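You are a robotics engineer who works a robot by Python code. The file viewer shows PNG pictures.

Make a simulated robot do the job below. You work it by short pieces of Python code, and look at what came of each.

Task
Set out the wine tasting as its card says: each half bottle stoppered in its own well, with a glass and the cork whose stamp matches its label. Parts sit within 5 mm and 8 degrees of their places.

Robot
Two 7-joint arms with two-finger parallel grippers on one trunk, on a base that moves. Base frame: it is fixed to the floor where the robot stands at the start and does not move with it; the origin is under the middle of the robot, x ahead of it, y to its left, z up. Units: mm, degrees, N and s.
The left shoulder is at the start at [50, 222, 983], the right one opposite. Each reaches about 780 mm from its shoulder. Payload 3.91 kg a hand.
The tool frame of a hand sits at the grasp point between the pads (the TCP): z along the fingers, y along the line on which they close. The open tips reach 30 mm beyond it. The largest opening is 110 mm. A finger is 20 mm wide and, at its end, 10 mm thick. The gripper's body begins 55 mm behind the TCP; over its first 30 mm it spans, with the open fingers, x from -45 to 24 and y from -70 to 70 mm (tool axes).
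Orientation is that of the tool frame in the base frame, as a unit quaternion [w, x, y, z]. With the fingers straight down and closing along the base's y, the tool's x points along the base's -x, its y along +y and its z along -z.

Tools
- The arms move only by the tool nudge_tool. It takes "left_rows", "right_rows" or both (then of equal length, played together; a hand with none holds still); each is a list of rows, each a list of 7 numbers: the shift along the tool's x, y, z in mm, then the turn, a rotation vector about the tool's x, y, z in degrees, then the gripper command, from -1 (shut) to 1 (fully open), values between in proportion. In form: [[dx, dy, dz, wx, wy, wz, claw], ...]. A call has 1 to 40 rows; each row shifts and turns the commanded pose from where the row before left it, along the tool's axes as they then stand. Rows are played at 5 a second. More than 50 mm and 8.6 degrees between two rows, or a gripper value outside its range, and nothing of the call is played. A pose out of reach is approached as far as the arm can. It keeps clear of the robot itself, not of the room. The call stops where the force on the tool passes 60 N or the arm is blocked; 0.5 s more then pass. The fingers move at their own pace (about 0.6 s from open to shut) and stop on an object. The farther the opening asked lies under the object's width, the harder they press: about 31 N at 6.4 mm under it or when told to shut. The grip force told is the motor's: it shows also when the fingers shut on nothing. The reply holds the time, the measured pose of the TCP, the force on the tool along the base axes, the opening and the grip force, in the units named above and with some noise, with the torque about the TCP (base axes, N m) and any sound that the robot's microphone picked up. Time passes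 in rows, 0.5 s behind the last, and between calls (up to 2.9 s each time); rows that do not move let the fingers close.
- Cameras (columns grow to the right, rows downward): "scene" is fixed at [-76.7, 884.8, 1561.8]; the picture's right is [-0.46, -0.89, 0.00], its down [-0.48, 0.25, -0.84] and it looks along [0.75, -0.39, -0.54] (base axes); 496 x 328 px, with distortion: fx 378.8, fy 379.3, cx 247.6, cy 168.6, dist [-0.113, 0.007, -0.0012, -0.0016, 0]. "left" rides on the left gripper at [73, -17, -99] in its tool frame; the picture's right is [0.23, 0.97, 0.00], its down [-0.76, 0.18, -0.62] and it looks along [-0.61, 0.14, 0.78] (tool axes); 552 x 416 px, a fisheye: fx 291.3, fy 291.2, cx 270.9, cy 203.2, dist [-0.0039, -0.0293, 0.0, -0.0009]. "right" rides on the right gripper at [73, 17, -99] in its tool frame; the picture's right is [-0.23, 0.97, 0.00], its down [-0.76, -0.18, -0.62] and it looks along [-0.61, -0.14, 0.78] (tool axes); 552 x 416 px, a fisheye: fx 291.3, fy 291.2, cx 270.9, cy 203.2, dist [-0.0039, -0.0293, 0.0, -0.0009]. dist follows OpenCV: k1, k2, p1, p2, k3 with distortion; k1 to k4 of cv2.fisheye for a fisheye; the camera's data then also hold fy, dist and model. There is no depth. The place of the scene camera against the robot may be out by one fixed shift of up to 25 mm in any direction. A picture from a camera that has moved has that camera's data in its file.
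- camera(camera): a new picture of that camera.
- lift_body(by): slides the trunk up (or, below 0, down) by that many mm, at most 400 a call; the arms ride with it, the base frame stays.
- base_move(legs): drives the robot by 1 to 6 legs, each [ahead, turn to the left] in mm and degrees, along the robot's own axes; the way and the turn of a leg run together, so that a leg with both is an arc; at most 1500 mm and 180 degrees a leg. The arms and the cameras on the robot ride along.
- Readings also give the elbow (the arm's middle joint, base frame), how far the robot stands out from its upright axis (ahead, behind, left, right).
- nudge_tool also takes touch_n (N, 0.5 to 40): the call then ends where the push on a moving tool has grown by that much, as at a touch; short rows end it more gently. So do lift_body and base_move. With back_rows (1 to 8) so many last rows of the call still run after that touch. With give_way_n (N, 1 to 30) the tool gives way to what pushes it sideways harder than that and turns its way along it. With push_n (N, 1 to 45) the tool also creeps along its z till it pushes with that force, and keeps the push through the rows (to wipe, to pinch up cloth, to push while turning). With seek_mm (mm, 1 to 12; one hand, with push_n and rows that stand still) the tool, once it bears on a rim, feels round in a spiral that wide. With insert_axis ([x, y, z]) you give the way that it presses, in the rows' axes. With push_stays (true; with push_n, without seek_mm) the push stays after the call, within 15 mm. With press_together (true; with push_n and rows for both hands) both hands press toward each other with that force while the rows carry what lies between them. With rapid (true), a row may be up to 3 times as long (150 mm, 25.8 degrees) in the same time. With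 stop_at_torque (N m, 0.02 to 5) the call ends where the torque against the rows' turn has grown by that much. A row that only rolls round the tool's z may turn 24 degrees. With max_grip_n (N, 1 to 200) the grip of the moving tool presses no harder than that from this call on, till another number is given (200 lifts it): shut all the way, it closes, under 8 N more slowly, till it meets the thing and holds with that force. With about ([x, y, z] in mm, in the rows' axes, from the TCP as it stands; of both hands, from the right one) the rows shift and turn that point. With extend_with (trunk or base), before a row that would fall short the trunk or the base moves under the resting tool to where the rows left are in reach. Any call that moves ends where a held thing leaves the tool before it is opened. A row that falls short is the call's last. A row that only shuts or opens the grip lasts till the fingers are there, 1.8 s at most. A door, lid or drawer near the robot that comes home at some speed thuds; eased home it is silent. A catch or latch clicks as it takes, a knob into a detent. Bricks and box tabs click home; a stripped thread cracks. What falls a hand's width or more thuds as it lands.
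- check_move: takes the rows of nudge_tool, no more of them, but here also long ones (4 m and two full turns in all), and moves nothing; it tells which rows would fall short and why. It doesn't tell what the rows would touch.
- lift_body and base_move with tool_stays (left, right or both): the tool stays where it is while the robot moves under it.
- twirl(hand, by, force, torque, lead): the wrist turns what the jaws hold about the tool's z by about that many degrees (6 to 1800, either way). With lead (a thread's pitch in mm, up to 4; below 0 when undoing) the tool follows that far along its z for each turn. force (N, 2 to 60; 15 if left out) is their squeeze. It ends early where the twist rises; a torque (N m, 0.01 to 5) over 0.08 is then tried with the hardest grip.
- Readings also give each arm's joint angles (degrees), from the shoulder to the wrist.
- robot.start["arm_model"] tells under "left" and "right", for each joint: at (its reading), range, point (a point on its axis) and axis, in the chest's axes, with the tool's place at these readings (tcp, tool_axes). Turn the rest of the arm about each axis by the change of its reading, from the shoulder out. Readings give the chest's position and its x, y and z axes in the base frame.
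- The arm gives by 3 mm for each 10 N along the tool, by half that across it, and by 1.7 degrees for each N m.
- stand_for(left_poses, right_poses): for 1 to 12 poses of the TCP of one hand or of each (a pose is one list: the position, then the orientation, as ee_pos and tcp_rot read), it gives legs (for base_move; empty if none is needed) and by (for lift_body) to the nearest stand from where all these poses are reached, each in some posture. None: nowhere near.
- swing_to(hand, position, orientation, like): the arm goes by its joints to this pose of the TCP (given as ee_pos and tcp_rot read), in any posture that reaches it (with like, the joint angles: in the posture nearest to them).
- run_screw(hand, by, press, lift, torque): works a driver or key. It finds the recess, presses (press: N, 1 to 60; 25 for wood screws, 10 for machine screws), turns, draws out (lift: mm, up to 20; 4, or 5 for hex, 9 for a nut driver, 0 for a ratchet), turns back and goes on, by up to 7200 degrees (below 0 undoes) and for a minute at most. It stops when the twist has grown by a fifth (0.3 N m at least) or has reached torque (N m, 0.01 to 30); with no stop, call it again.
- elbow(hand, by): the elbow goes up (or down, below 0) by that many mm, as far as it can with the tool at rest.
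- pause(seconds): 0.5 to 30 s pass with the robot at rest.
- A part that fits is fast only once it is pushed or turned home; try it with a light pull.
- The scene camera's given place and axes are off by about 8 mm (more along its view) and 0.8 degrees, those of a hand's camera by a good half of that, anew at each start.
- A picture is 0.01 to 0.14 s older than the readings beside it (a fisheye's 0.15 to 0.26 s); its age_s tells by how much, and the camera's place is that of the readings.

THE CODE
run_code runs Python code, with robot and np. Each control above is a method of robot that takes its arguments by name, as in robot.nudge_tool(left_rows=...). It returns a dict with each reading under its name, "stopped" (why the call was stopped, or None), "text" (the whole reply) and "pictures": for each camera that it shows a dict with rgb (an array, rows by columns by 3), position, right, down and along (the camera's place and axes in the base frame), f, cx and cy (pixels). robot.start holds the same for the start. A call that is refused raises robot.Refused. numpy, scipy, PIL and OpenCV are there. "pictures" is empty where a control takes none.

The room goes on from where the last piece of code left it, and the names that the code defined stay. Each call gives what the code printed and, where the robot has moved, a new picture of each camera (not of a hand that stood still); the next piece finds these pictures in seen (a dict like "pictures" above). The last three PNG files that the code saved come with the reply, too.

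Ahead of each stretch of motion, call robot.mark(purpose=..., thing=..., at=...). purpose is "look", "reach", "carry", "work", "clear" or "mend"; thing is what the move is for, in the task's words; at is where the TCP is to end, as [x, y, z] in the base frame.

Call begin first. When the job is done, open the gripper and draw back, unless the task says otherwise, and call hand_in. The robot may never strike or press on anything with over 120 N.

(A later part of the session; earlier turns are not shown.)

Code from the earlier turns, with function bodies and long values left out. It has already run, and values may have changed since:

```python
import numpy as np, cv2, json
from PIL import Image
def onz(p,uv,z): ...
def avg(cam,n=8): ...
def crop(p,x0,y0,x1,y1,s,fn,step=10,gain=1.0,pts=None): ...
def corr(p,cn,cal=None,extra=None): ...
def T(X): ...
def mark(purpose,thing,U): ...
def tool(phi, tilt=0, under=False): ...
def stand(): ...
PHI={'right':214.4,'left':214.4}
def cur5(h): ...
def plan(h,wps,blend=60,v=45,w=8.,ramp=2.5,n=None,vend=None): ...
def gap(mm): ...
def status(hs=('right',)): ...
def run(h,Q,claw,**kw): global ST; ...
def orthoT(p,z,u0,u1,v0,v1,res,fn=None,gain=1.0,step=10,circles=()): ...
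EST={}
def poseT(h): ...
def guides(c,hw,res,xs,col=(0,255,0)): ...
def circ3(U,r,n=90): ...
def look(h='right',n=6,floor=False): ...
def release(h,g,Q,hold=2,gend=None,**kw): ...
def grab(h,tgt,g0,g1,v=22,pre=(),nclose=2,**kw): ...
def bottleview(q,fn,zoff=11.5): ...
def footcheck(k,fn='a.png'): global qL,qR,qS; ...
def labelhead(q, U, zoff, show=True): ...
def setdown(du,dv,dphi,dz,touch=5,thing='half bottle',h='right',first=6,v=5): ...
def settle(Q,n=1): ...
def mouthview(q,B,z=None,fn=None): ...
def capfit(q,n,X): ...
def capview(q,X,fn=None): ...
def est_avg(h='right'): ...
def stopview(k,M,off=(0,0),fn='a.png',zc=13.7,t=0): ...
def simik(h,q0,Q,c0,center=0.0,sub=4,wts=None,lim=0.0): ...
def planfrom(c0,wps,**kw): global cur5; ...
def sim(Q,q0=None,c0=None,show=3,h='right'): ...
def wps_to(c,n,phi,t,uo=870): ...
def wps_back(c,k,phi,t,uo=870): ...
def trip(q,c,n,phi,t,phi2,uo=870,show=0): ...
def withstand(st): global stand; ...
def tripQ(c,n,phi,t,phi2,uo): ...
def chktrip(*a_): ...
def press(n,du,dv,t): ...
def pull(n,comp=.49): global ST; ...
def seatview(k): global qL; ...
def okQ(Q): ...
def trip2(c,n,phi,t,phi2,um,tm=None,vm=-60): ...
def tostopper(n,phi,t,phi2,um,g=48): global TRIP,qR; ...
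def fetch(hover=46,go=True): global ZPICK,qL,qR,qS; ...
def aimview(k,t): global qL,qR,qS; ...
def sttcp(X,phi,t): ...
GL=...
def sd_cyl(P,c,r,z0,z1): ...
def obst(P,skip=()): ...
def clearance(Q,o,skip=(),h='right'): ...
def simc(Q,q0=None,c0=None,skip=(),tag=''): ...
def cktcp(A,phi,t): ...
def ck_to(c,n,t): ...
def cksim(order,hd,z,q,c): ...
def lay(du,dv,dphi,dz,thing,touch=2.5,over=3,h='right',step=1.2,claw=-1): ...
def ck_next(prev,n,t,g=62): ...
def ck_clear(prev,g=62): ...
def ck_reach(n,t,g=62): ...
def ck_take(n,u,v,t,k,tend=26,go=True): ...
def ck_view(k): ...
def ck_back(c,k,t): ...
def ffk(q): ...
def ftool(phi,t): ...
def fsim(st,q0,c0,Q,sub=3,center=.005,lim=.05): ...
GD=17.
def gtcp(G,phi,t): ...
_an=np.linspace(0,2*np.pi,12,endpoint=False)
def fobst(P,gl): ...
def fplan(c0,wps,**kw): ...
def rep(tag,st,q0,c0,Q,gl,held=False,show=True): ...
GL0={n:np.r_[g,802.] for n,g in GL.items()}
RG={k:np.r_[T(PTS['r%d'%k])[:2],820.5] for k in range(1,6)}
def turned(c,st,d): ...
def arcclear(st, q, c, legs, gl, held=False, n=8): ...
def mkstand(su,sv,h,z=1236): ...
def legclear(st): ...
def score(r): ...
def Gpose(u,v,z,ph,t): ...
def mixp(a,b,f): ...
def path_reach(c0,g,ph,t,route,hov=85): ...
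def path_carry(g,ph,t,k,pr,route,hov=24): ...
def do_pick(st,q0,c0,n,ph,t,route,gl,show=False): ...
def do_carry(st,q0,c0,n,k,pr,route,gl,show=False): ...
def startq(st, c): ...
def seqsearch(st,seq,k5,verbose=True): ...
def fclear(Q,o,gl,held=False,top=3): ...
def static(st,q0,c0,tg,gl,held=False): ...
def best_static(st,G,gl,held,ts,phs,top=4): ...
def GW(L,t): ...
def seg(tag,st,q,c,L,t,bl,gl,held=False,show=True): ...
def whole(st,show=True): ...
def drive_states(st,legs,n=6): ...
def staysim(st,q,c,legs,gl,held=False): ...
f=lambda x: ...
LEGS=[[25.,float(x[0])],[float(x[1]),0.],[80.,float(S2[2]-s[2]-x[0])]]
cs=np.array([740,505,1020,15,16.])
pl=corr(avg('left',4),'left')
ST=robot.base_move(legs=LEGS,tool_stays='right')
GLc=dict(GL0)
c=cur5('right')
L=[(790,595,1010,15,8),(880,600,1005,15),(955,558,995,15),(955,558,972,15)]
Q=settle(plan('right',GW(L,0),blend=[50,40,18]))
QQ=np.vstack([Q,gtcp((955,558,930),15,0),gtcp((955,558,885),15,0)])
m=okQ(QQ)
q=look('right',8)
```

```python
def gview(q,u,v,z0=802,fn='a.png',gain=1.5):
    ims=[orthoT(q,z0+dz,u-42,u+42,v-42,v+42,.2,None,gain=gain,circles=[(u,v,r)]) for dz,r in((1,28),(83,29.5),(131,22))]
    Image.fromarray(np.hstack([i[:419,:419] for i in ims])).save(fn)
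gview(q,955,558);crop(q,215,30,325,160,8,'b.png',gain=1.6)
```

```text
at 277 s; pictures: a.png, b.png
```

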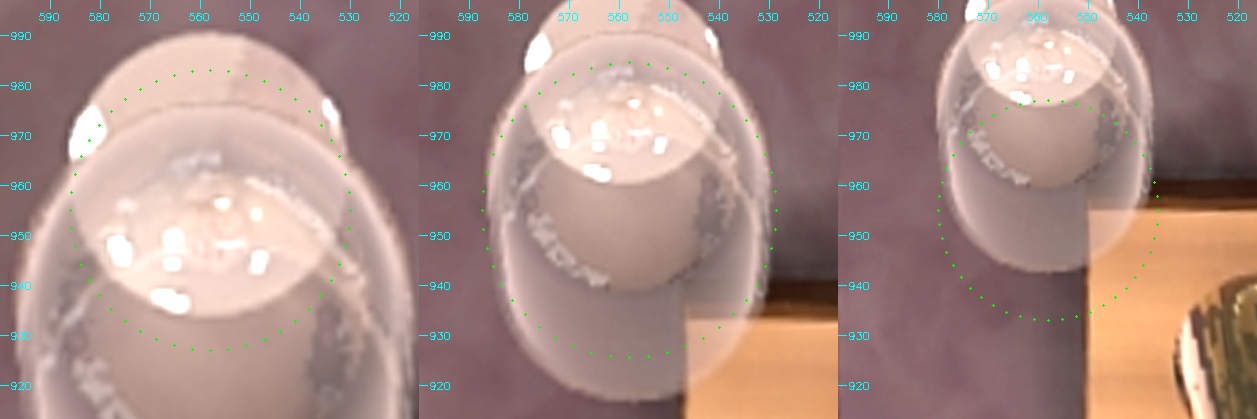

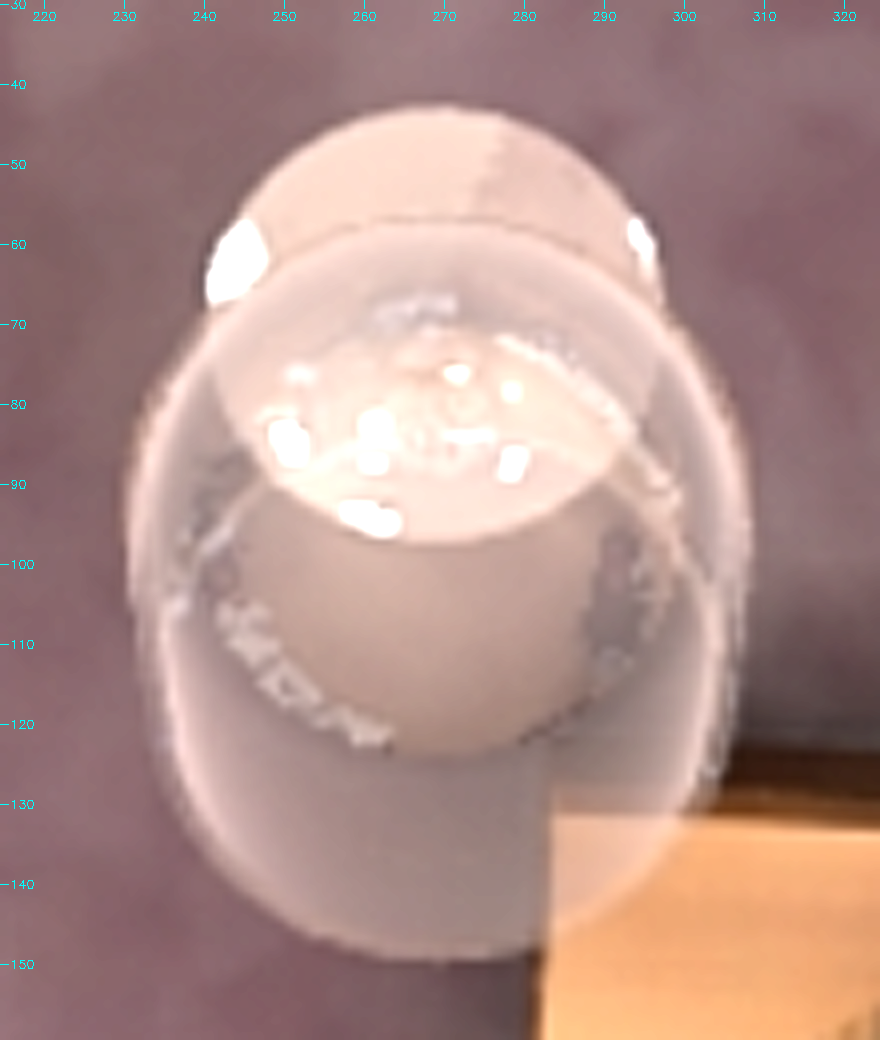

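```python
GZ=879.;GP=np.vstack([np.c_[r*np.cos(_an),r*np.sin(_an),np.full(12,z)] for r,z in((28.5,-77),(29.5,0),(21,54),(26,-15))])
def g_take(u,v,ph,t,gl,g0=86,g1=72,N=10):
    c=cur5('right');tg=gtcp((u,v,GZ),ph,t);mid=gtcp((u,v,945),ph,t)
    Q=plan('right',[mid,tg],v=22,ramp=2,blend=10);r=rep('down',stand(),ST['right_joint angles'],c,Q,gl);m=okQ(Q);assert m=='ok' and r[3][0][0]>6,m
    n0=len(Q);Q=settle(Q,5);mark('reach','glass',tg[:3])
    run('right',Q,[gap(g0)]*(n0-2)+[gap((g0+g1)/2),gap(g1)]+[-1]*5,max_grip_n=N)
g_take(962,558,15,0,GLc)
q=look('right',6);crop(q,150,0,400,280,3,'a.png',step=0,gain=1.4)
```

```text
down 7 err 0.0 marg [107  79  81  52  64  27 117] end [ 56  63 -66  54 -99  76  50] el [ 828  312 1158] [(18.0, 'fore-b1', 6), (21.0, 'fore-b2', 6), (39.6, 'upper-b3', 6)]
t 279.5 stopped: stopped in row 6 (right hand): the force on the tool passed its limit at 66 N (the readings are from after the stop); the commanded pose is now the measured one []
right [967.19 560.41 958.    14.3    0.59] F [0.02 0.32 4.5 ] M [-0.2   0.01 -0.03] gap 86.3 grip 0.1 q [  62.   64.  -63.   58. -102.   86.   53.] elbow [ 834.  311. 1177.] chest z 1236.5
R53 []
R53 tcp [966.04 561.42 959.12  14.47   0.46]
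at 280 s; hardest force stop 66 N; pictures: scene, right, a.png
```

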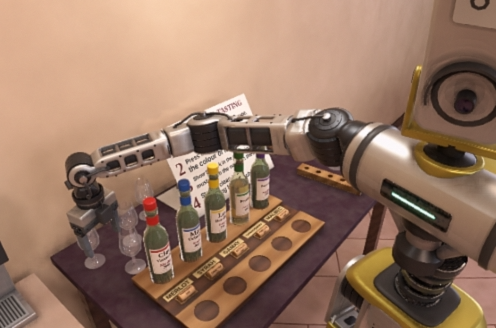

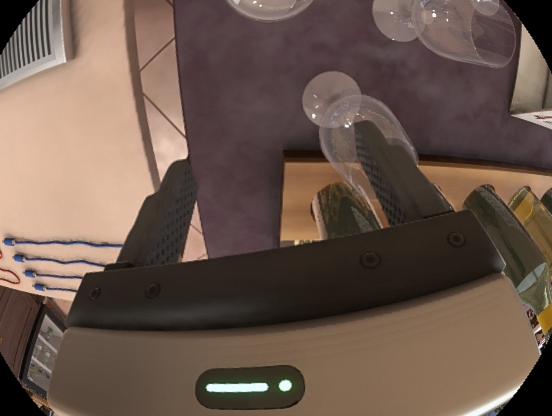

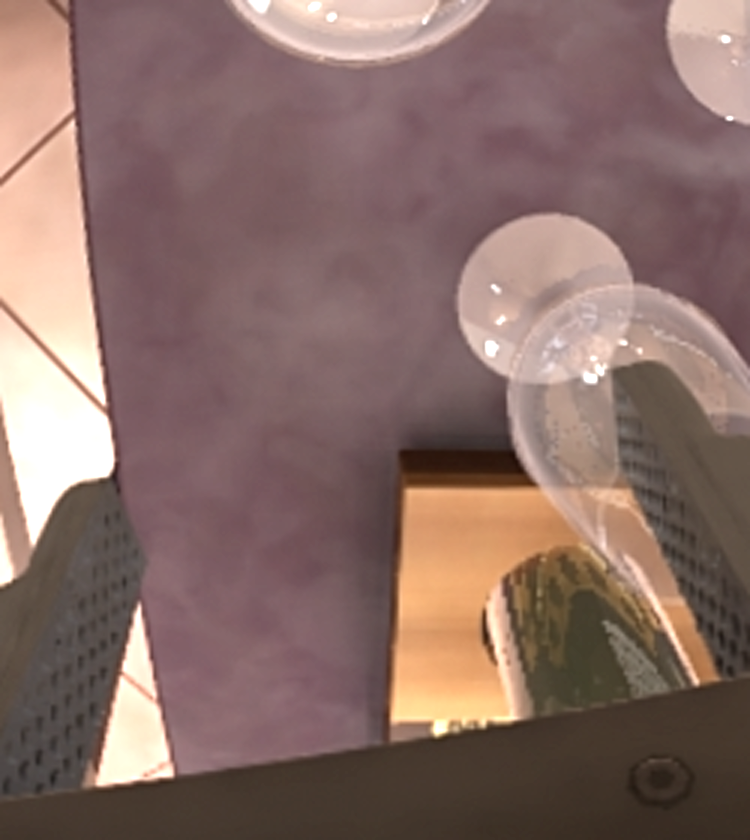

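```python
print(ST['text']);print(T(q['position']))
qA=q;ps=corr(avg('scene',8),'scene');crop(ps,50,150,190,300,7,'a.png',gain=1.4)
crop(q,280,50,450,230,6,'b.png',gain=1.6)
pl=corr(avg('left',6),'left');crop(pl,0,0,110,210,5,'c.png',gain=1.6)
```

```text
time: 279.5
left_ee_pos: [44.7, 705.4, 1013.7]
left_tcp_rot: [0.428, -0.489, 0.699, 0.298]
left_ft_force: [0.1, -0.7, -0.2]
left_wrist_torque: [0.02, 0.01, 0.0]
left_finger_gap: 109.8
left_grip_force: 0.0
left_joint angles: [11.2, 50.5, -47.7, 143.8, -0.7, -57.1, 48.2]
left_elbow: [-249.2, 393.2, 1040.4]
right_ee_pos: [682.2, 885.5, 958.0]
right_tcp_rot: [0.017, 0.949, 0.314, 0.011]
right_ft_force: [-0.1, 0.3, 4.5]
right_wrist_torque: [-0.19, -0.07, -0.03]
right_finger_gap: 86.3
right_grip_force: 0.1
right_joint angles: [62.4, 64.1, -63.4, 57.5, -102.4, 86.5, 52.7]
right_elbow: [653.6, 604.1, 1176.9]
right joints allow a turn about the tool's z of: [120.0, -220.0]
trunk travel left (down, up): [-480.0, 3.0]
robot x, y, heading: [199.5, 354.8, 97.9]
stands out: [521.0, 293.0, 513.0, 644.0]
chest position: [199.5, 356.2, 1236.5]
chest axes: [[-0.1409, 0.99, 0.0004], [-0.99, -0.1409, -0.0007], [-0.0006, -0.0005, 1.0]]
stops so far: 1, the hardest at 66 N
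stopped in row 6 (right hand): the force on the tool passed its limit at 66 N (the readings are from after the stop); the commanded pose is now the measured one
[1036.69  567.97 1060.01]
at 280 s; pictures: a.png, b.png, c.png
```

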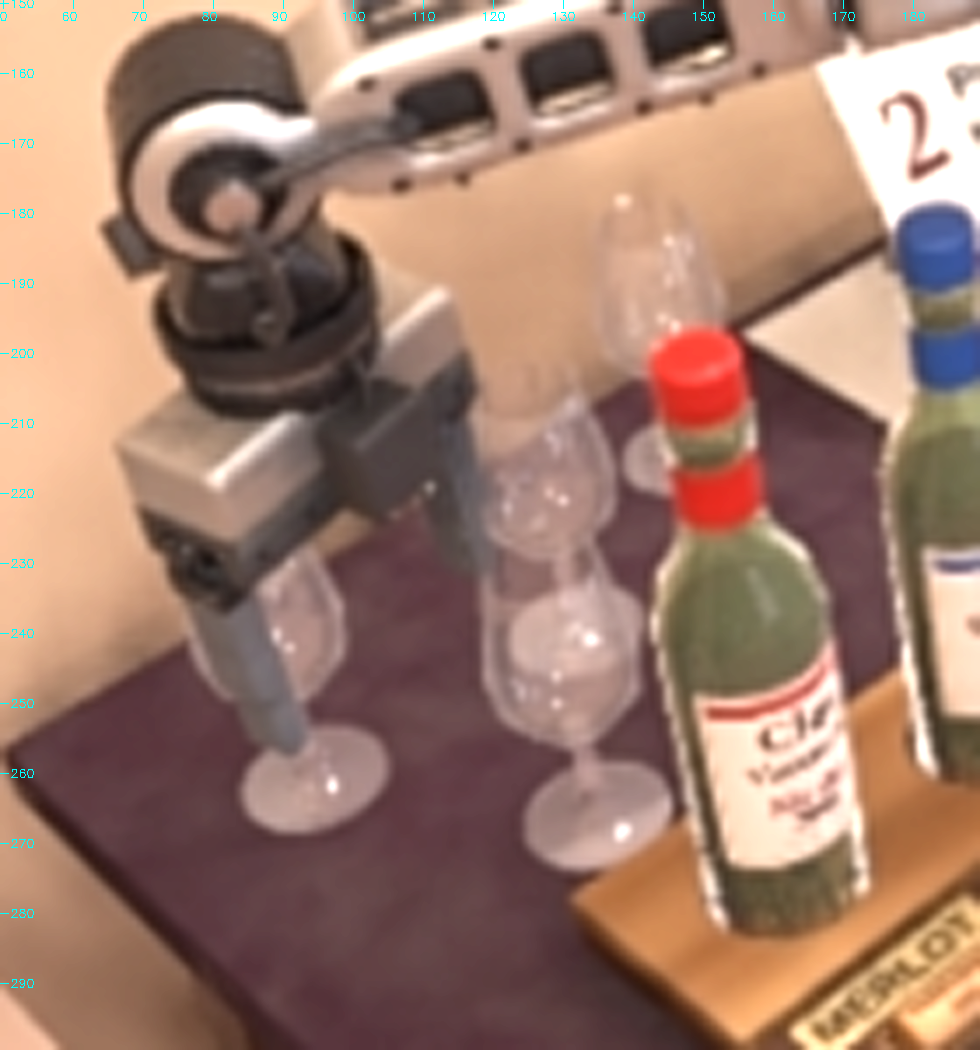

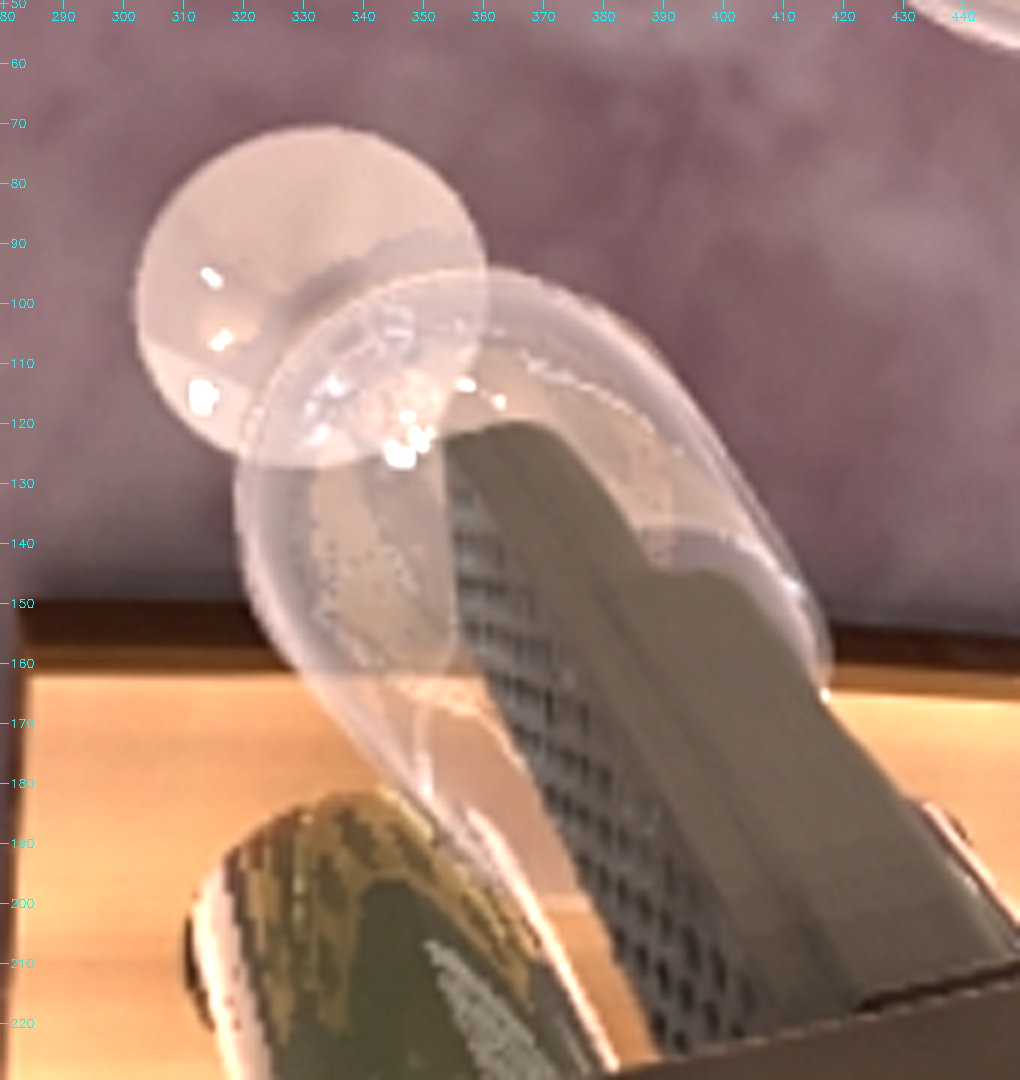

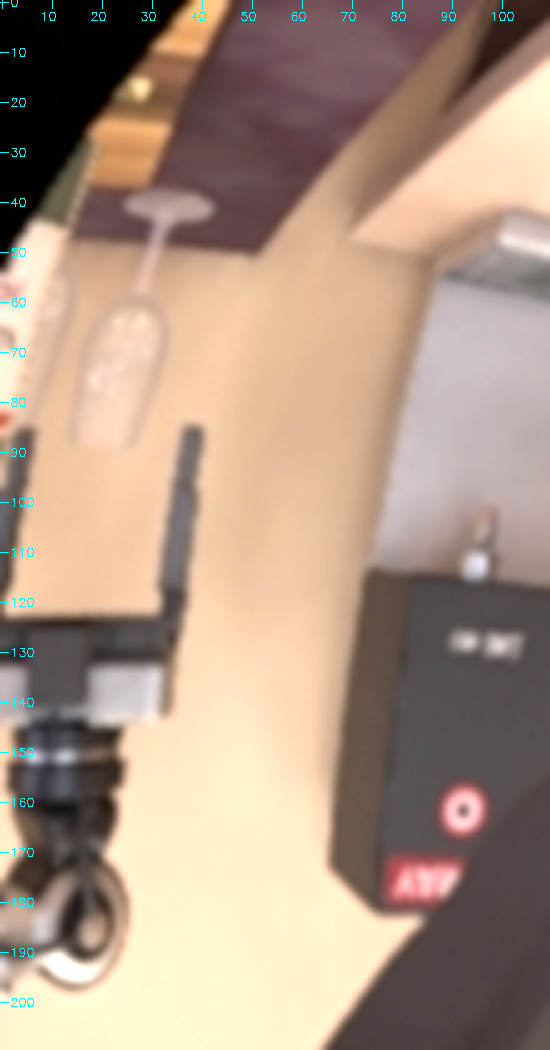

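```python
orthoT(qA,803,915,1090,400,600,.2,'a.png',gain=1.5)
orthoT(ps,803,900,1160,280,620,.35,'b.png',gain=1.5,step=20,circles=[(g[0],g[1],28) for n,g in GL.items() if n!='g5'])
c=cur5('right');R=tool(c[3],c[4]);print('right tip',c[:3]+R@[0,48,30])
```

```text
right tip [978.26 515.01 929.12]
at 280 s; pictures: a.png, b.png
```

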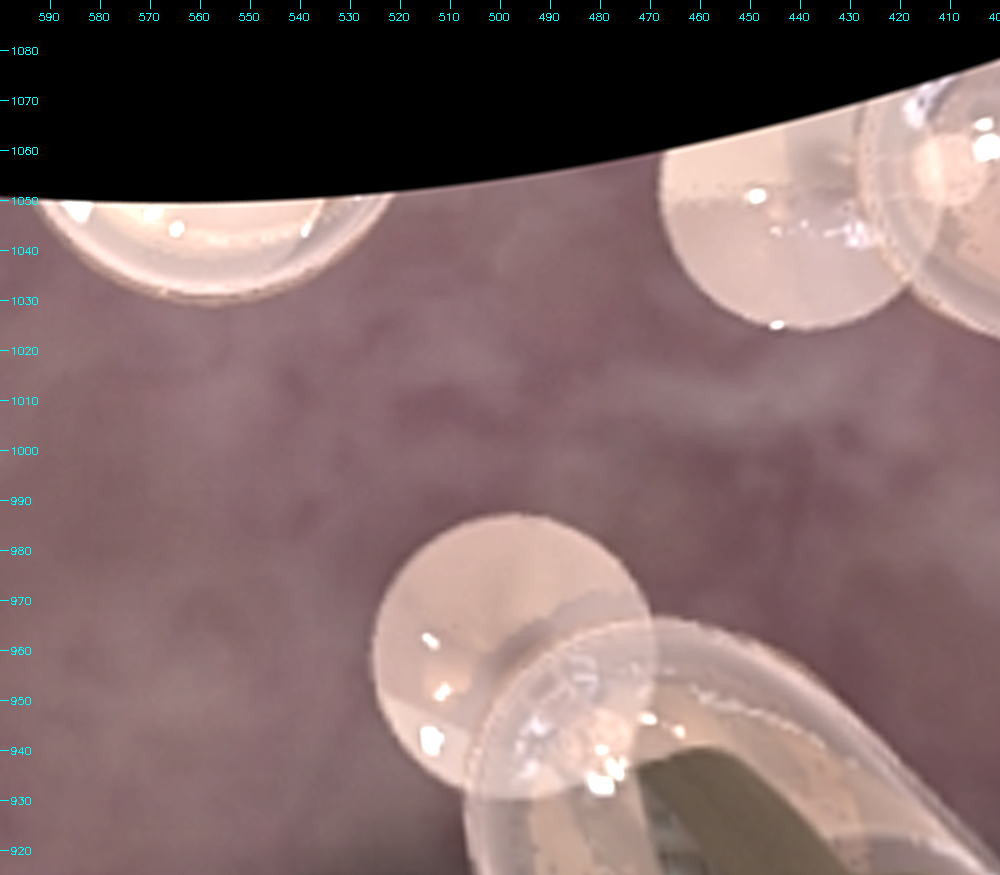

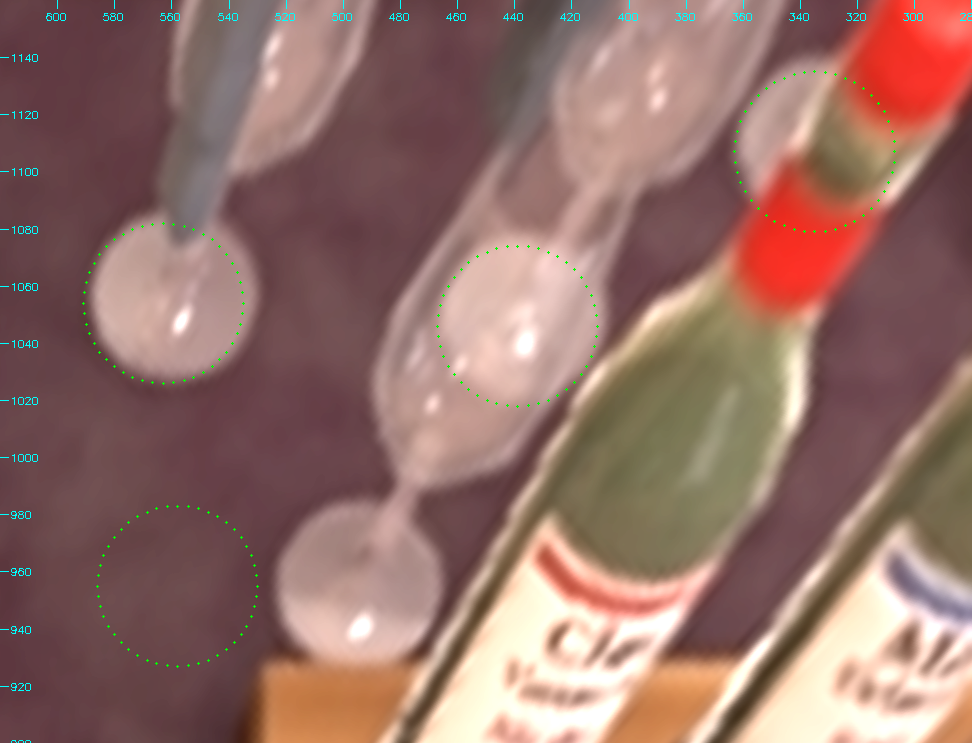

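```python
GL0['gD']=np.array([958.8,496.8,802]);GL0['gB']=np.array([1052,439,802.]);GL0['gC']=np.array([1059,560,802.]);GL0['gA']=np.array([1112,334,802.]);GLc={k:v for k,v in GL0.items() if k!='gD'}
EST.pop('right',None);c=cur5('right');hv=gtcp((958.8,496.8,968),5,0)
Q=settle(plan('right',[c+[0,0,30,0,0],hv],blend=8,v=22,ramp=2));print(Q.round())
QQ=np.vstack([Q,gtcp((958.8,496.8,925),5,0),gtcp((958.8,496.8,GZ),5,0)]);rep('mend',stand(),ST['right_joint angles'],c,QQ,GLc);m=okQ(QQ);assert m=='ok',m
mark('mend','glass',hv[:3]);run('right',Q,gap(86))
q=look('right',8);gview(q,958.8,496.8);crop(q,150,0,400,280,3,'b.png',step=0,gain=1.4)
```

```text
[[967. 560. 963.  14.   1.]
 [967. 560. 976.  14.   1.]
 [966. 551. 988.  13.   0.]
 [964. 533. 987.  10.   0.]
 [961. 515. 986.   8.   0.]
 [959. 501. 985.   6.   0.]
 [959. 497. 985.   5.   0.]
 [959. 497. 985.   5.   0.]]
mend 10 err 0.0 marg [107  66  80  57  63  27 107] end [ 49  75 -67  70 -93  71  63] el [ 841  251 1182] [(27.8, 'fore-b2', 9), (33.4, 'hand-b1', 9), (36.4, 'fore-b1', 9)]
t 281.5 stopped: None []
right [958.14 498.3  983.7    5.35  -0.34] F [ 0.08  0.19 -0.3 ] M [-0.01  0.03  0.01] gap 86.4 grip 0.0 q [ 56.  81. -62.  77. -93.  83.  65.] elbow [ 845.  234. 1210.] chest z 1236.3
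R54 []
R54 tcp [958.88 497.83 983.97   5.39  -0.29]
at 282 s; pictures: scene, right, a.png, b.png
```

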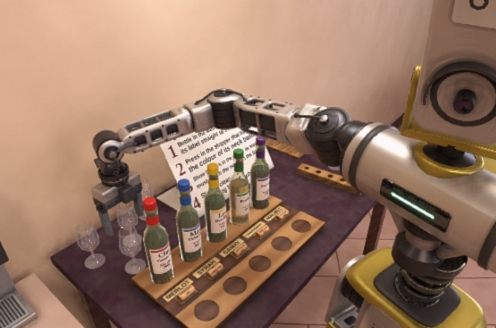

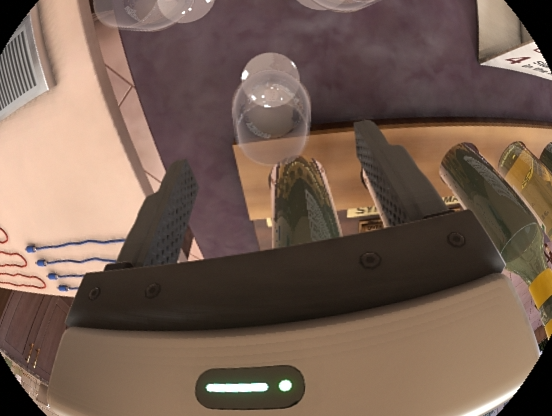

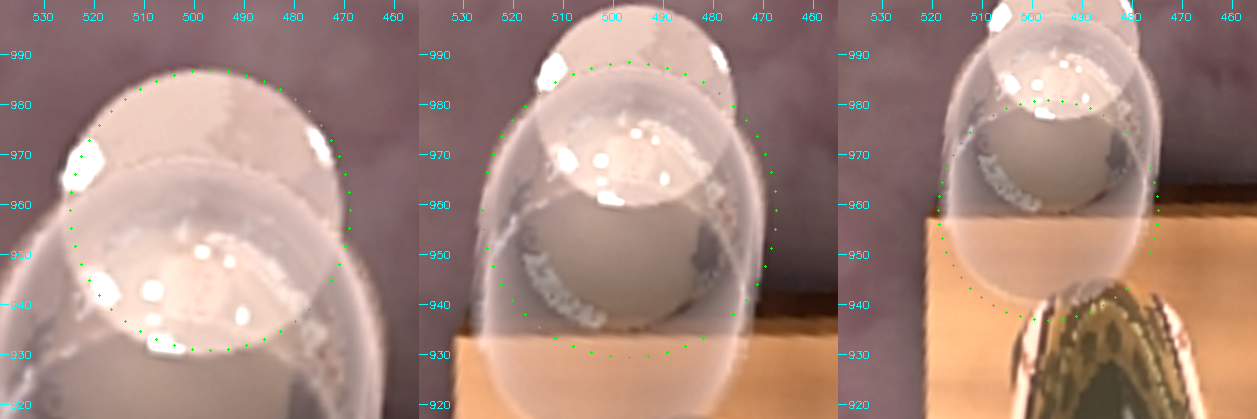

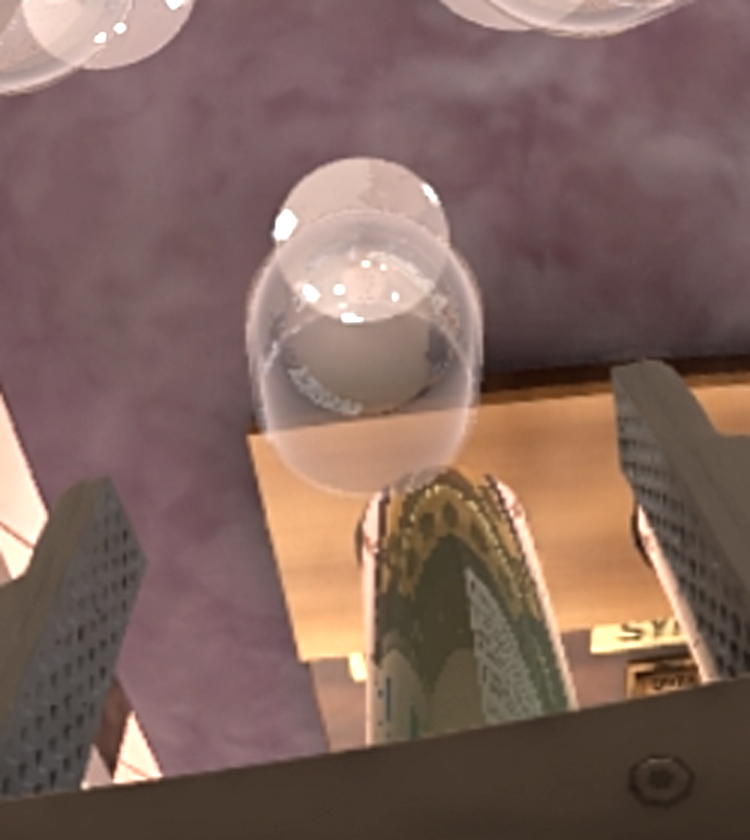

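```python
def g_down(u,v,ph,t,gl,g0=86,g1=74,purpose='reach'):
    c=cur5('right');tg=gtcp((u,v,GZ),ph,t);mid=gtcp((u,v,948),ph,t)
    Q=plan('right',[mid,tg],v=12,ramp=.5,blend=8);r=rep('down',stand(),ST['right_joint angles'],c,Q,gl);m=okQ(Q);assert m=='ok' and r[3][0][0]>6,m
    n0=len(Q);mark(purpose,'glass',tg[:3])
    run('right',Q,[gap(g0)]*(n0-2)+[gap((g0+g1)/2),gap(g1)],touch_n=4)
    return ST['stopped'] is None
def g_close(N=10):
    global ST
    ST=robot.nudge_tool(right_rows=[[0,0,0,0,0,0,-1]],max_grip_n=N);status()
if g_down(958.8,497.8,5,0,GLc,purpose='mend'):
    q=look('right',3);gview(q,958.8,497.8)
crop(q,150,0,400,280,3,'b.png',step=0,gain=1.4)
```

```text
down 8 err 0.0 marg [114  67  82  68  70  33 107] end [ 48  75 -65  70 -94  71  64] el [ 842  251 1180] [(27.4, 'fore-b2', 7), (33.6, 'hand-b1', 5), (36.4, 'fore-b1', 7)]
t 285.5 stopped: None []
right [957.36 495.59 896.3    4.88   0.17] F [-0.58 -0.09  0.2 ] M [-0.01 -0.02 -0.01] gap 74.6 grip 0.0 q [ 48.  75. -65.  70. -94.  71.  64.] elbow [ 841.  250. 1180.] chest z 1236.3
R55 []
R55 tcp [959.11 496.19 895.86   4.96   0.2 ]
at 285 s; pictures: scene, right, a.png, b.png
```

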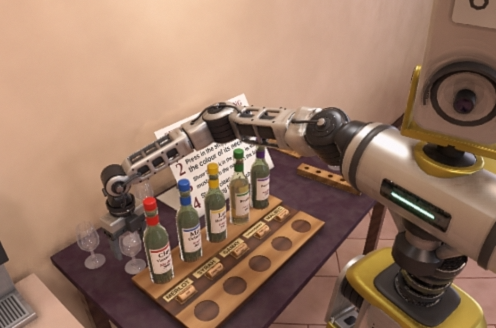

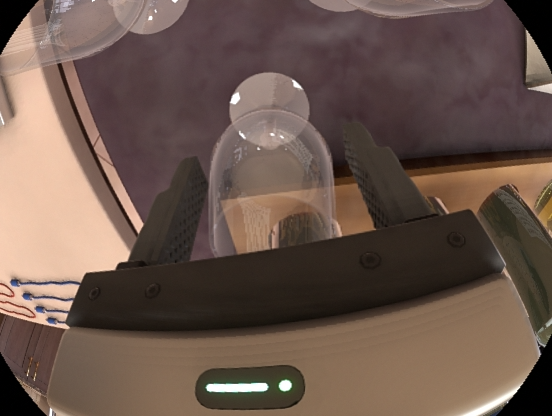

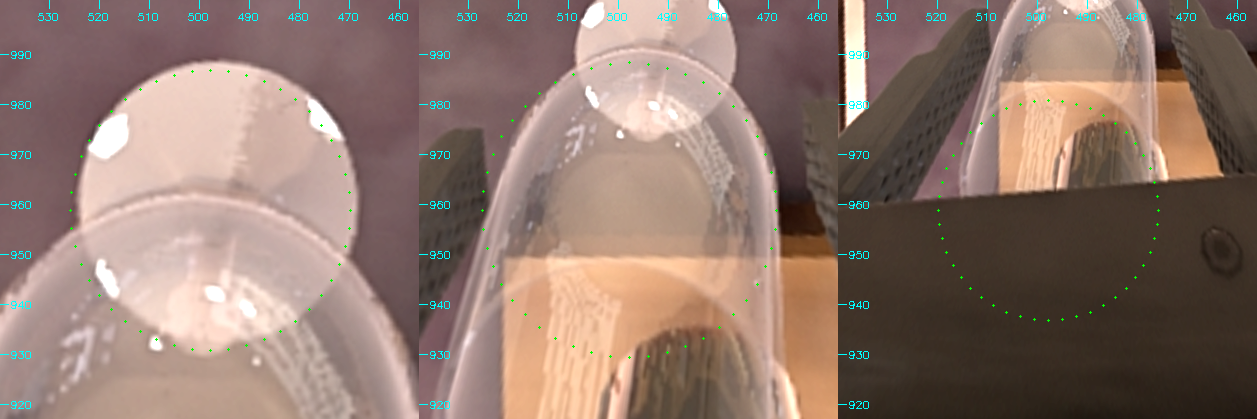

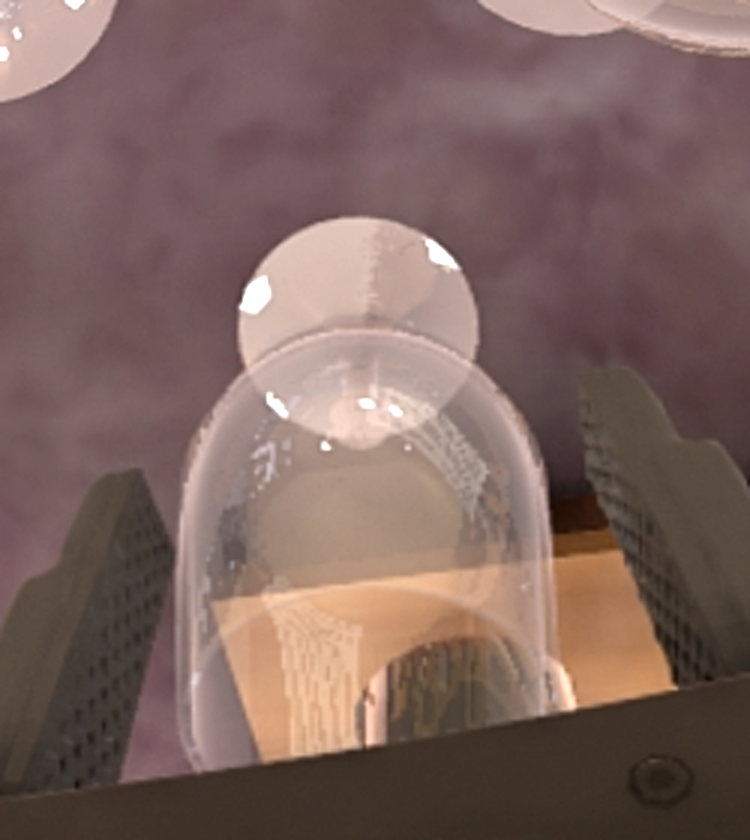

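```python
g_close(10)
q=look('right',4);qh=q;gview(q,960,496.4);EST.pop('right',None)
c=cur5('right');G=c[:3]+GD*tool(c[3],c[4])[:,2];r=RG[1];ZR=897.5
L=[(G[0],G[1]+3,945,5),(925,590,965,10),(800,610,965,18),(r[0]+5,r[1]+25,945,25),(r[0],r[1],ZR+22,25)]
Q=settle(plan('right',GW(L,0),blend=[30,50,50,15],v=42));rep('carry',stand(),ST['right_joint angles'],c,np.vstack([Q,Q[-1]-[0,0,24,0,0]]),GLc,True);print(okQ(Q));print(Q.round())
```

```text
t 287.0 stopped: None []
right [957.39 495.68 896.3    4.88   0.17] F [-0.42  0.28  0.7 ] M [ 0.02 -0.01  0.01] gap 57.4 grip 8.8 q [ 48.  75. -65.  70. -94.  71.  64.] elbow [ 841.  250. 1180.] chest z 1236.3
R56 []
R56 tcp [959.05 496.32 895.87   4.97   0.2 ]
carry 16 err 0.0 marg [108  69  75  16  51  25  71] end [  46   77  -72  126 -113   76  101] el [ 842  244 1180] [(23.9, 'hand-b1', 5), (32.6, 'fore-b2', 0), (38.4, 'fore-b1', 0)]
ok
[[957. 496. 904.   5.   0.]
 [957. 497. 927.   5.   0.]
 [953. 511. 961.   6.   0.]
 [941. 546. 972.   8.   0.]
 [920. 577. 979.  10.   0.]
 [887. 595. 982.  12.   0.]
 [849. 602. 982.  15.   0.]
 [810. 601. 981.  17.   0.]
 [776. 584. 977.  20.   0.]
 [749. 557. 972.  22.   0.]
 [723. 529. 967.  23.   0.]
 [699. 501. 958.  25.   0.]
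 [695. 484. 942.  25.   0.]
 [694. 479. 936.  25.   0.]
 [694. 479. 936.  25.   0.]]
at 287 s; pictures: scene, right, a.png
```

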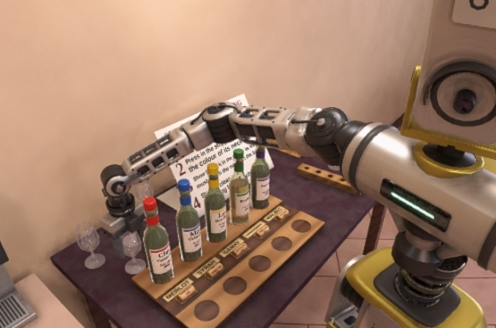

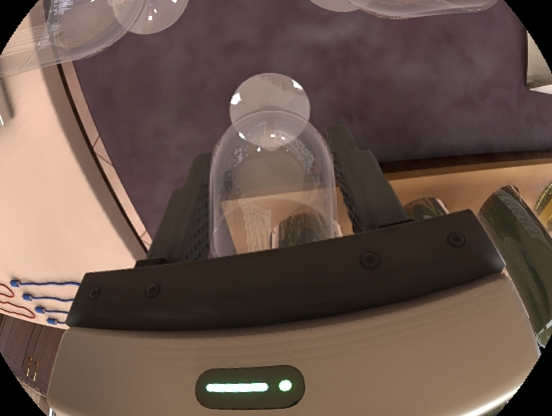

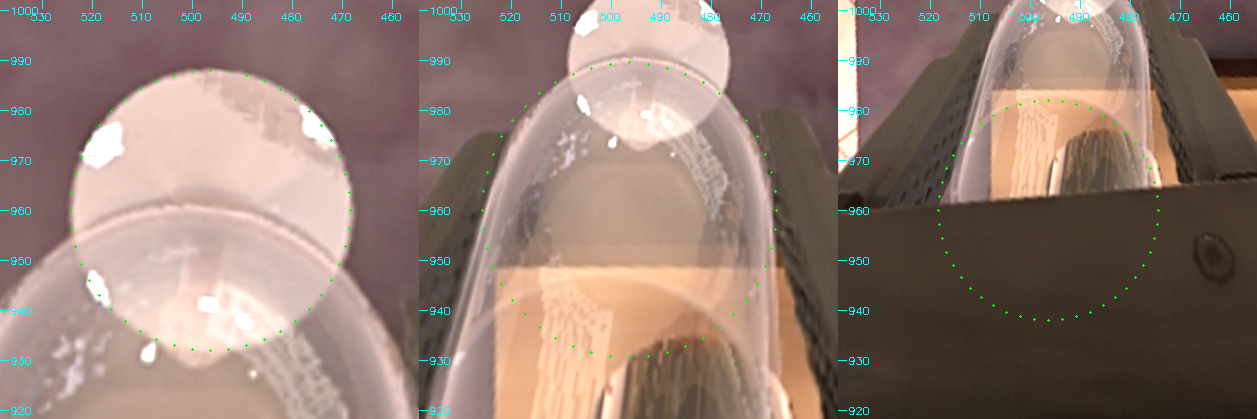

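```python
FOOT=np.array([0.7,0,92.9])
def g_view(k,foot,fn='a.png'):
    q=look('right',6);p_,R_=poseT('right');F=p_+R_@foot;r=RG[k];print('foot',F,'ring',r)
    a=orthoT(q,F[2],r[0]-45,r[0]+45,r[1]-45,r[1]+45,.16,None,gain=1.2,step=10,circles=[(F[0],F[1],28)])
    b=orthoT(q,822.9,r[0]-45,r[0]+45,r[1]-45,r[1]+45,.16,None,gain=1.2,step=10,circles=[(r[0],r[1],30.2)])
    Image.fromarray(np.hstack([a[:560,:560],b[:560,:560]])).save(fn);return q
mark('carry','glass',(r[0],r[1],ZR+17));run('right',Q,-1);q=g_view(1,FOOT)
```

```text
t 290.4 stopped: None []
right [694.32 481.45 934.3   24.73  -0.26] F [-0.85  0.03 -0.7 ] M [ 0.01 -0.02  0.  ] gap 57.4 grip 8.6 q [  46.   78.  -68.  127. -110.   79.  100.] elbow [ 843.  240. 1187.] chest z 1238.7
R57 [('r3', [0.6, 4.7], 29.9), ('r4', [0.5, 5.5], 29.9)]
R57 ex [ 0.97  0.64 -0.34 -0.11  0.29  0.1 ] res 0.28
R57 tcp [694.5  478.89 933.35  24.95  -0.21]
foot [695.02 478.64 840.45] ring [693.62 478.98 820.5 ]
at 290 s; pictures: scene, right, a.png
```

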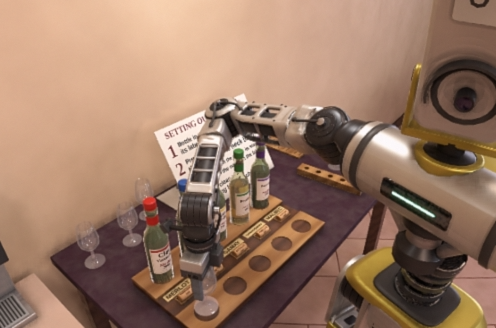

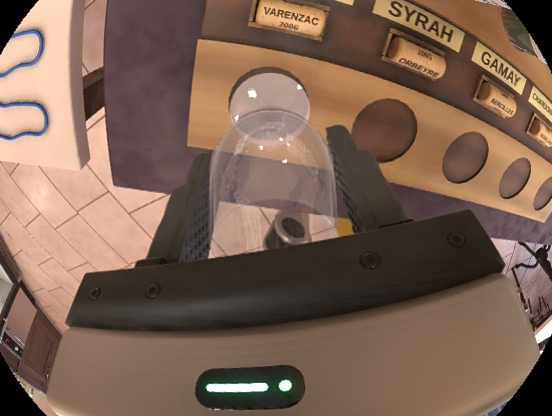

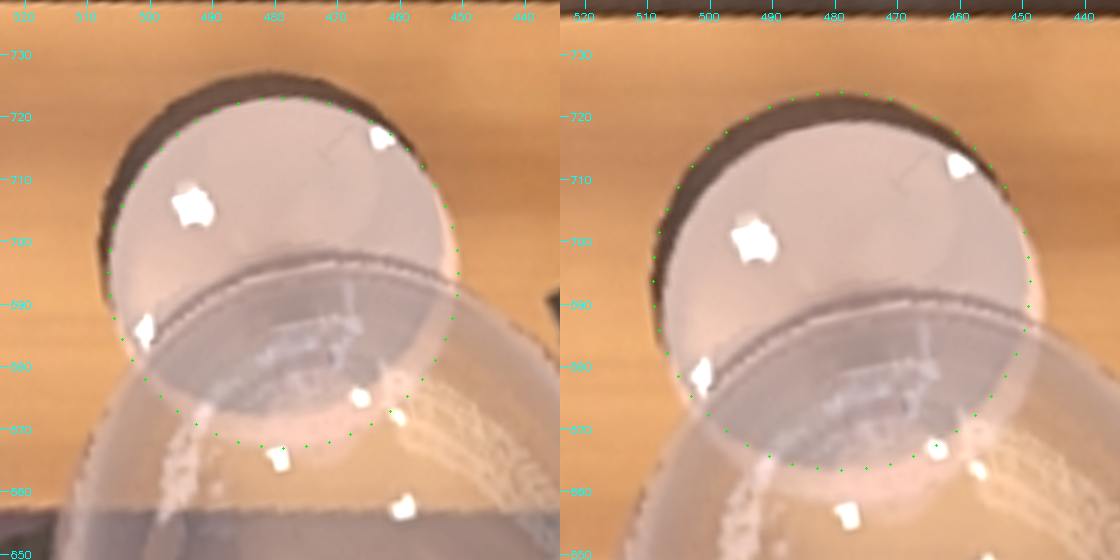

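```python
lay(-1.5,.6,0,19,'glass',touch=2,over=4)
q=g_view(1,FOOT)
```

```text
t 292.8 stopped: stopped in row 9 (right hand): the force on the tool changed by as much as was asked; the commanded pose now lies on the row's line, as far along as the tool got []
right [692.65 482.67 915.4   24.73  -0.26] F [ 0.52 -0.32  0.4 ] M [-0.07 -0.03  0.01] gap 57.4 grip 9.2 q [  44.   76.  -69.  125. -112.   77.  101.] elbow [ 843.  242. 1179.] chest z 1238.6
went down 18.899999999999977
R58 [('r1', [-1.8, 2.0], 30.3), ('r2', [-1.5, 2.1], 30.2), ('r3', [-1.3, 2.0], 30.1), ('r4', [-1.4, 2.1], 30.0)]
R58 ex [ 1.87 -0.56 -0.26  0.14  0.09  0.1 ] res 0.17
R58 tcp [693.12 479.67 915.78  24.86   0.03]
foot [693.92 479.74 822.88] ring [693.62 478.98 820.5 ]
at 293 s; pictures: scene, right, a.png
```

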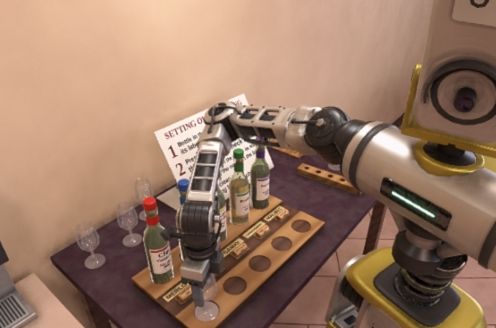

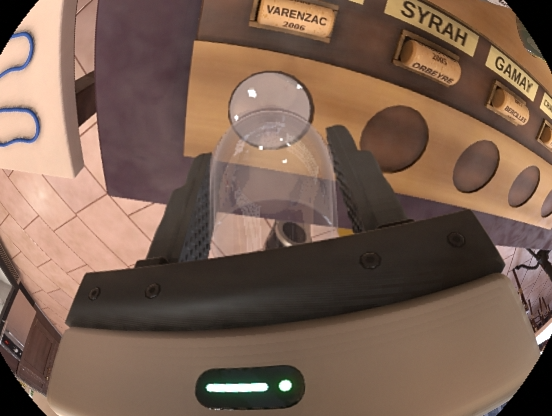

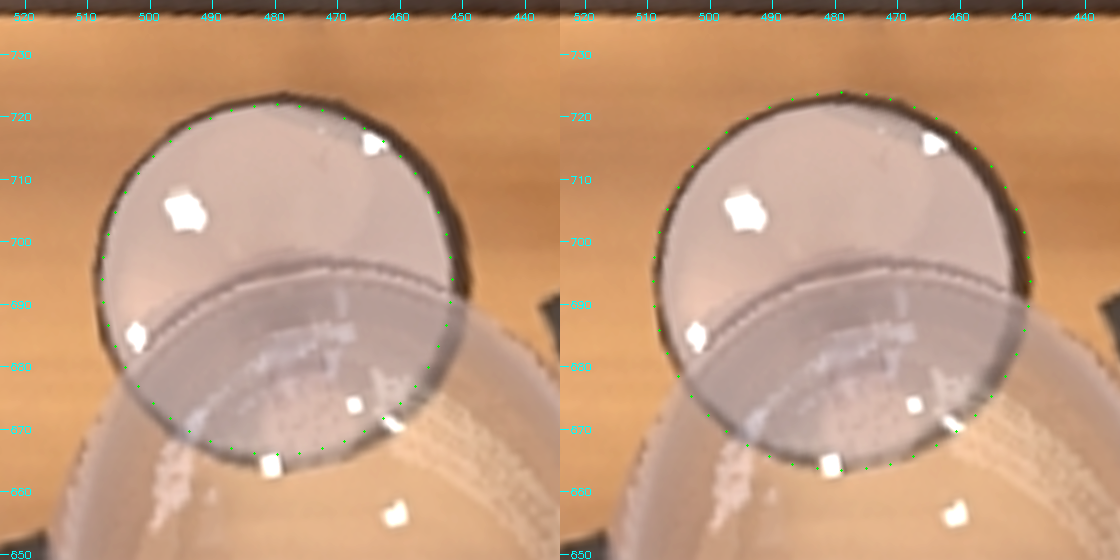

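```python
EST.pop('right',None);GLc=dict(GL0);del GLc['gD'];GLc['p1']=RG[1];st=stand();c=cur5('right');qn=ST['right_joint angles']
gl={k:v for k,v in GLc.items() if k!='gC'};g=GLc['gC']
for ph,t in ((25,24),(15,24),(15,28)):
    print(ph,t)
    q1,c1,_=seg(' up',st,qn,c,[(c[0],c[1],990,c[3])],0,[],{k:v for k,v in gl.items() if k!='p1'})
    q2,c2,_=seg(' pickC',st,q1,c1,[(740,560,1010,22,5),(800,610,1010,20,12),(930,610,1010,ph,t-2),(g[0],g[1],990,ph),(g[0],g[1],GZ,ph)],t,[40,50,50,20],gl)
    for pr in (190,205):
        q3,c3,r_=seg(' carry3',st,q2,c2,[(g[0]-15,g[1]-5,1040,ph+5),(950,490,1180,75),(800,370,1180,pr-25),(693,280,1100,pr),(693,280,ZR,pr),(697,281,985,pr)],t,[50,60,60,40,1],gl,True)
```

```text
25 24
 up 4 err 0.0 marg [111  67  79  13  53  26  71] end [ 54  80 -61 131 -99  89 101] el [ 844  237 1205] [(43.8, 'hand-b1', 0), (60.7, 'fore-b3', 0), (62.5, 'upper-b3', 0)]
 pickC 13 err 0.0 marg [105  69  80  16  46  18  72] end [  53   65  -67   53 -112   53   44] el [ 831  296 1159] [(13.9, 'hand-gB', 12), (15.3, 'fore-b2', 12), (26.3, 'hand-b1', 5)]
 carry3 31 err 0.0 marg [92 14 36  3 52 11 61] end [  69  128  -96  138  -74   73 -111] el [ 750   35 1295] [(16.0, 'hand-gB', 0), (25.8, 'fore-b2', 0), (31.1, 'wrist-b3', 28)]
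 carry3 33 err 0.0 marg [97 18 43  3 52  6 52] end [  63  123  -91  139  -75   74 -120] el [ 770   59 1303] [(16.0, 'hand-gB', 0), (25.8, 'fore-b2', 0), (35.0, 'glass-b2', 22)]
15 24
 up 4 err 0.0 marg [111  67  79  13  53  26  71] end [ 54  80 -61 131 -99  89 101] el [ 844  237 1205] [(43.8, 'hand-b1', 0), (60.7, 'fore-b3', 0), (62.5, 'upper-b3', 0)]
 pickC 13 err 0.0 marg [104  69  79  16  44  18  72] end [  54   63  -68   51 -116   57   55] el [ 828  307 1157] [(13.7, 'fore-b2', 12), (21.2, 'hand-gB', 12), (21.7, 'fore-b1', 12)]
 carry3 32 err 0.0 marg [92 14 36  3 48 11 61] end [  70  128  -96  138  -74   73 -111] el [ 750   35 1293] [(23.8, 'fore-b2', 0), (27.7, 'hand-gB', 0), (30.3, 'fore-b1', 0)]
 carry3 34 err 0.0 marg [95 18 43  3 48  6 52] end [  64  123  -91  139  -75   75 -120] el [ 769   58 1302] [(23.7, 'fore-b2', 0), (27.7, 'hand-gB', 0), (30.3, 'fore-b1', 0)]
15 28
 up 4 err 0.0 marg [111  67  79  13  53  26  71] end [ 54  80 -61 131 -99  89 101] el [ 844  237 1205] [(43.8, 'hand-b1', 0), (60.7, 'fore-b3', 0), (62.5, 'upper-b3', 0)]
 pickC 13 err 0.0 marg [105  69  78  16  40  18  72] end [  53   65  -69   56 -121   55   62] el [ 831  298 1158] [(10.8, 'fore-b2', 12), (16.6, 'fore-b1', 12), (20.7, 'hand-gB', 12)]
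 carry3 32 err 0.0 marg [92 15 36  6 43 11 58] end [  70  126  -97  135  -70   74 -114] el [ 755   40 1292] [(17.6, 'wrist-b3', 29), (17.7, 'fore-b3', 29), (21.4, 'fore-b2', 0)]
 carry3 34 err 0.0 marg [95 20 44  5 43  5 50] end [  63  121  -91  136  -72   76 -122] el [ 776   65 1300] [(21.3, 'fore-b2', 0), (25.0, 'fore-b1', 0), (27.5, 'hand-gB', 0)]
at 293 s; pictures: none, as the robot has not moved
```

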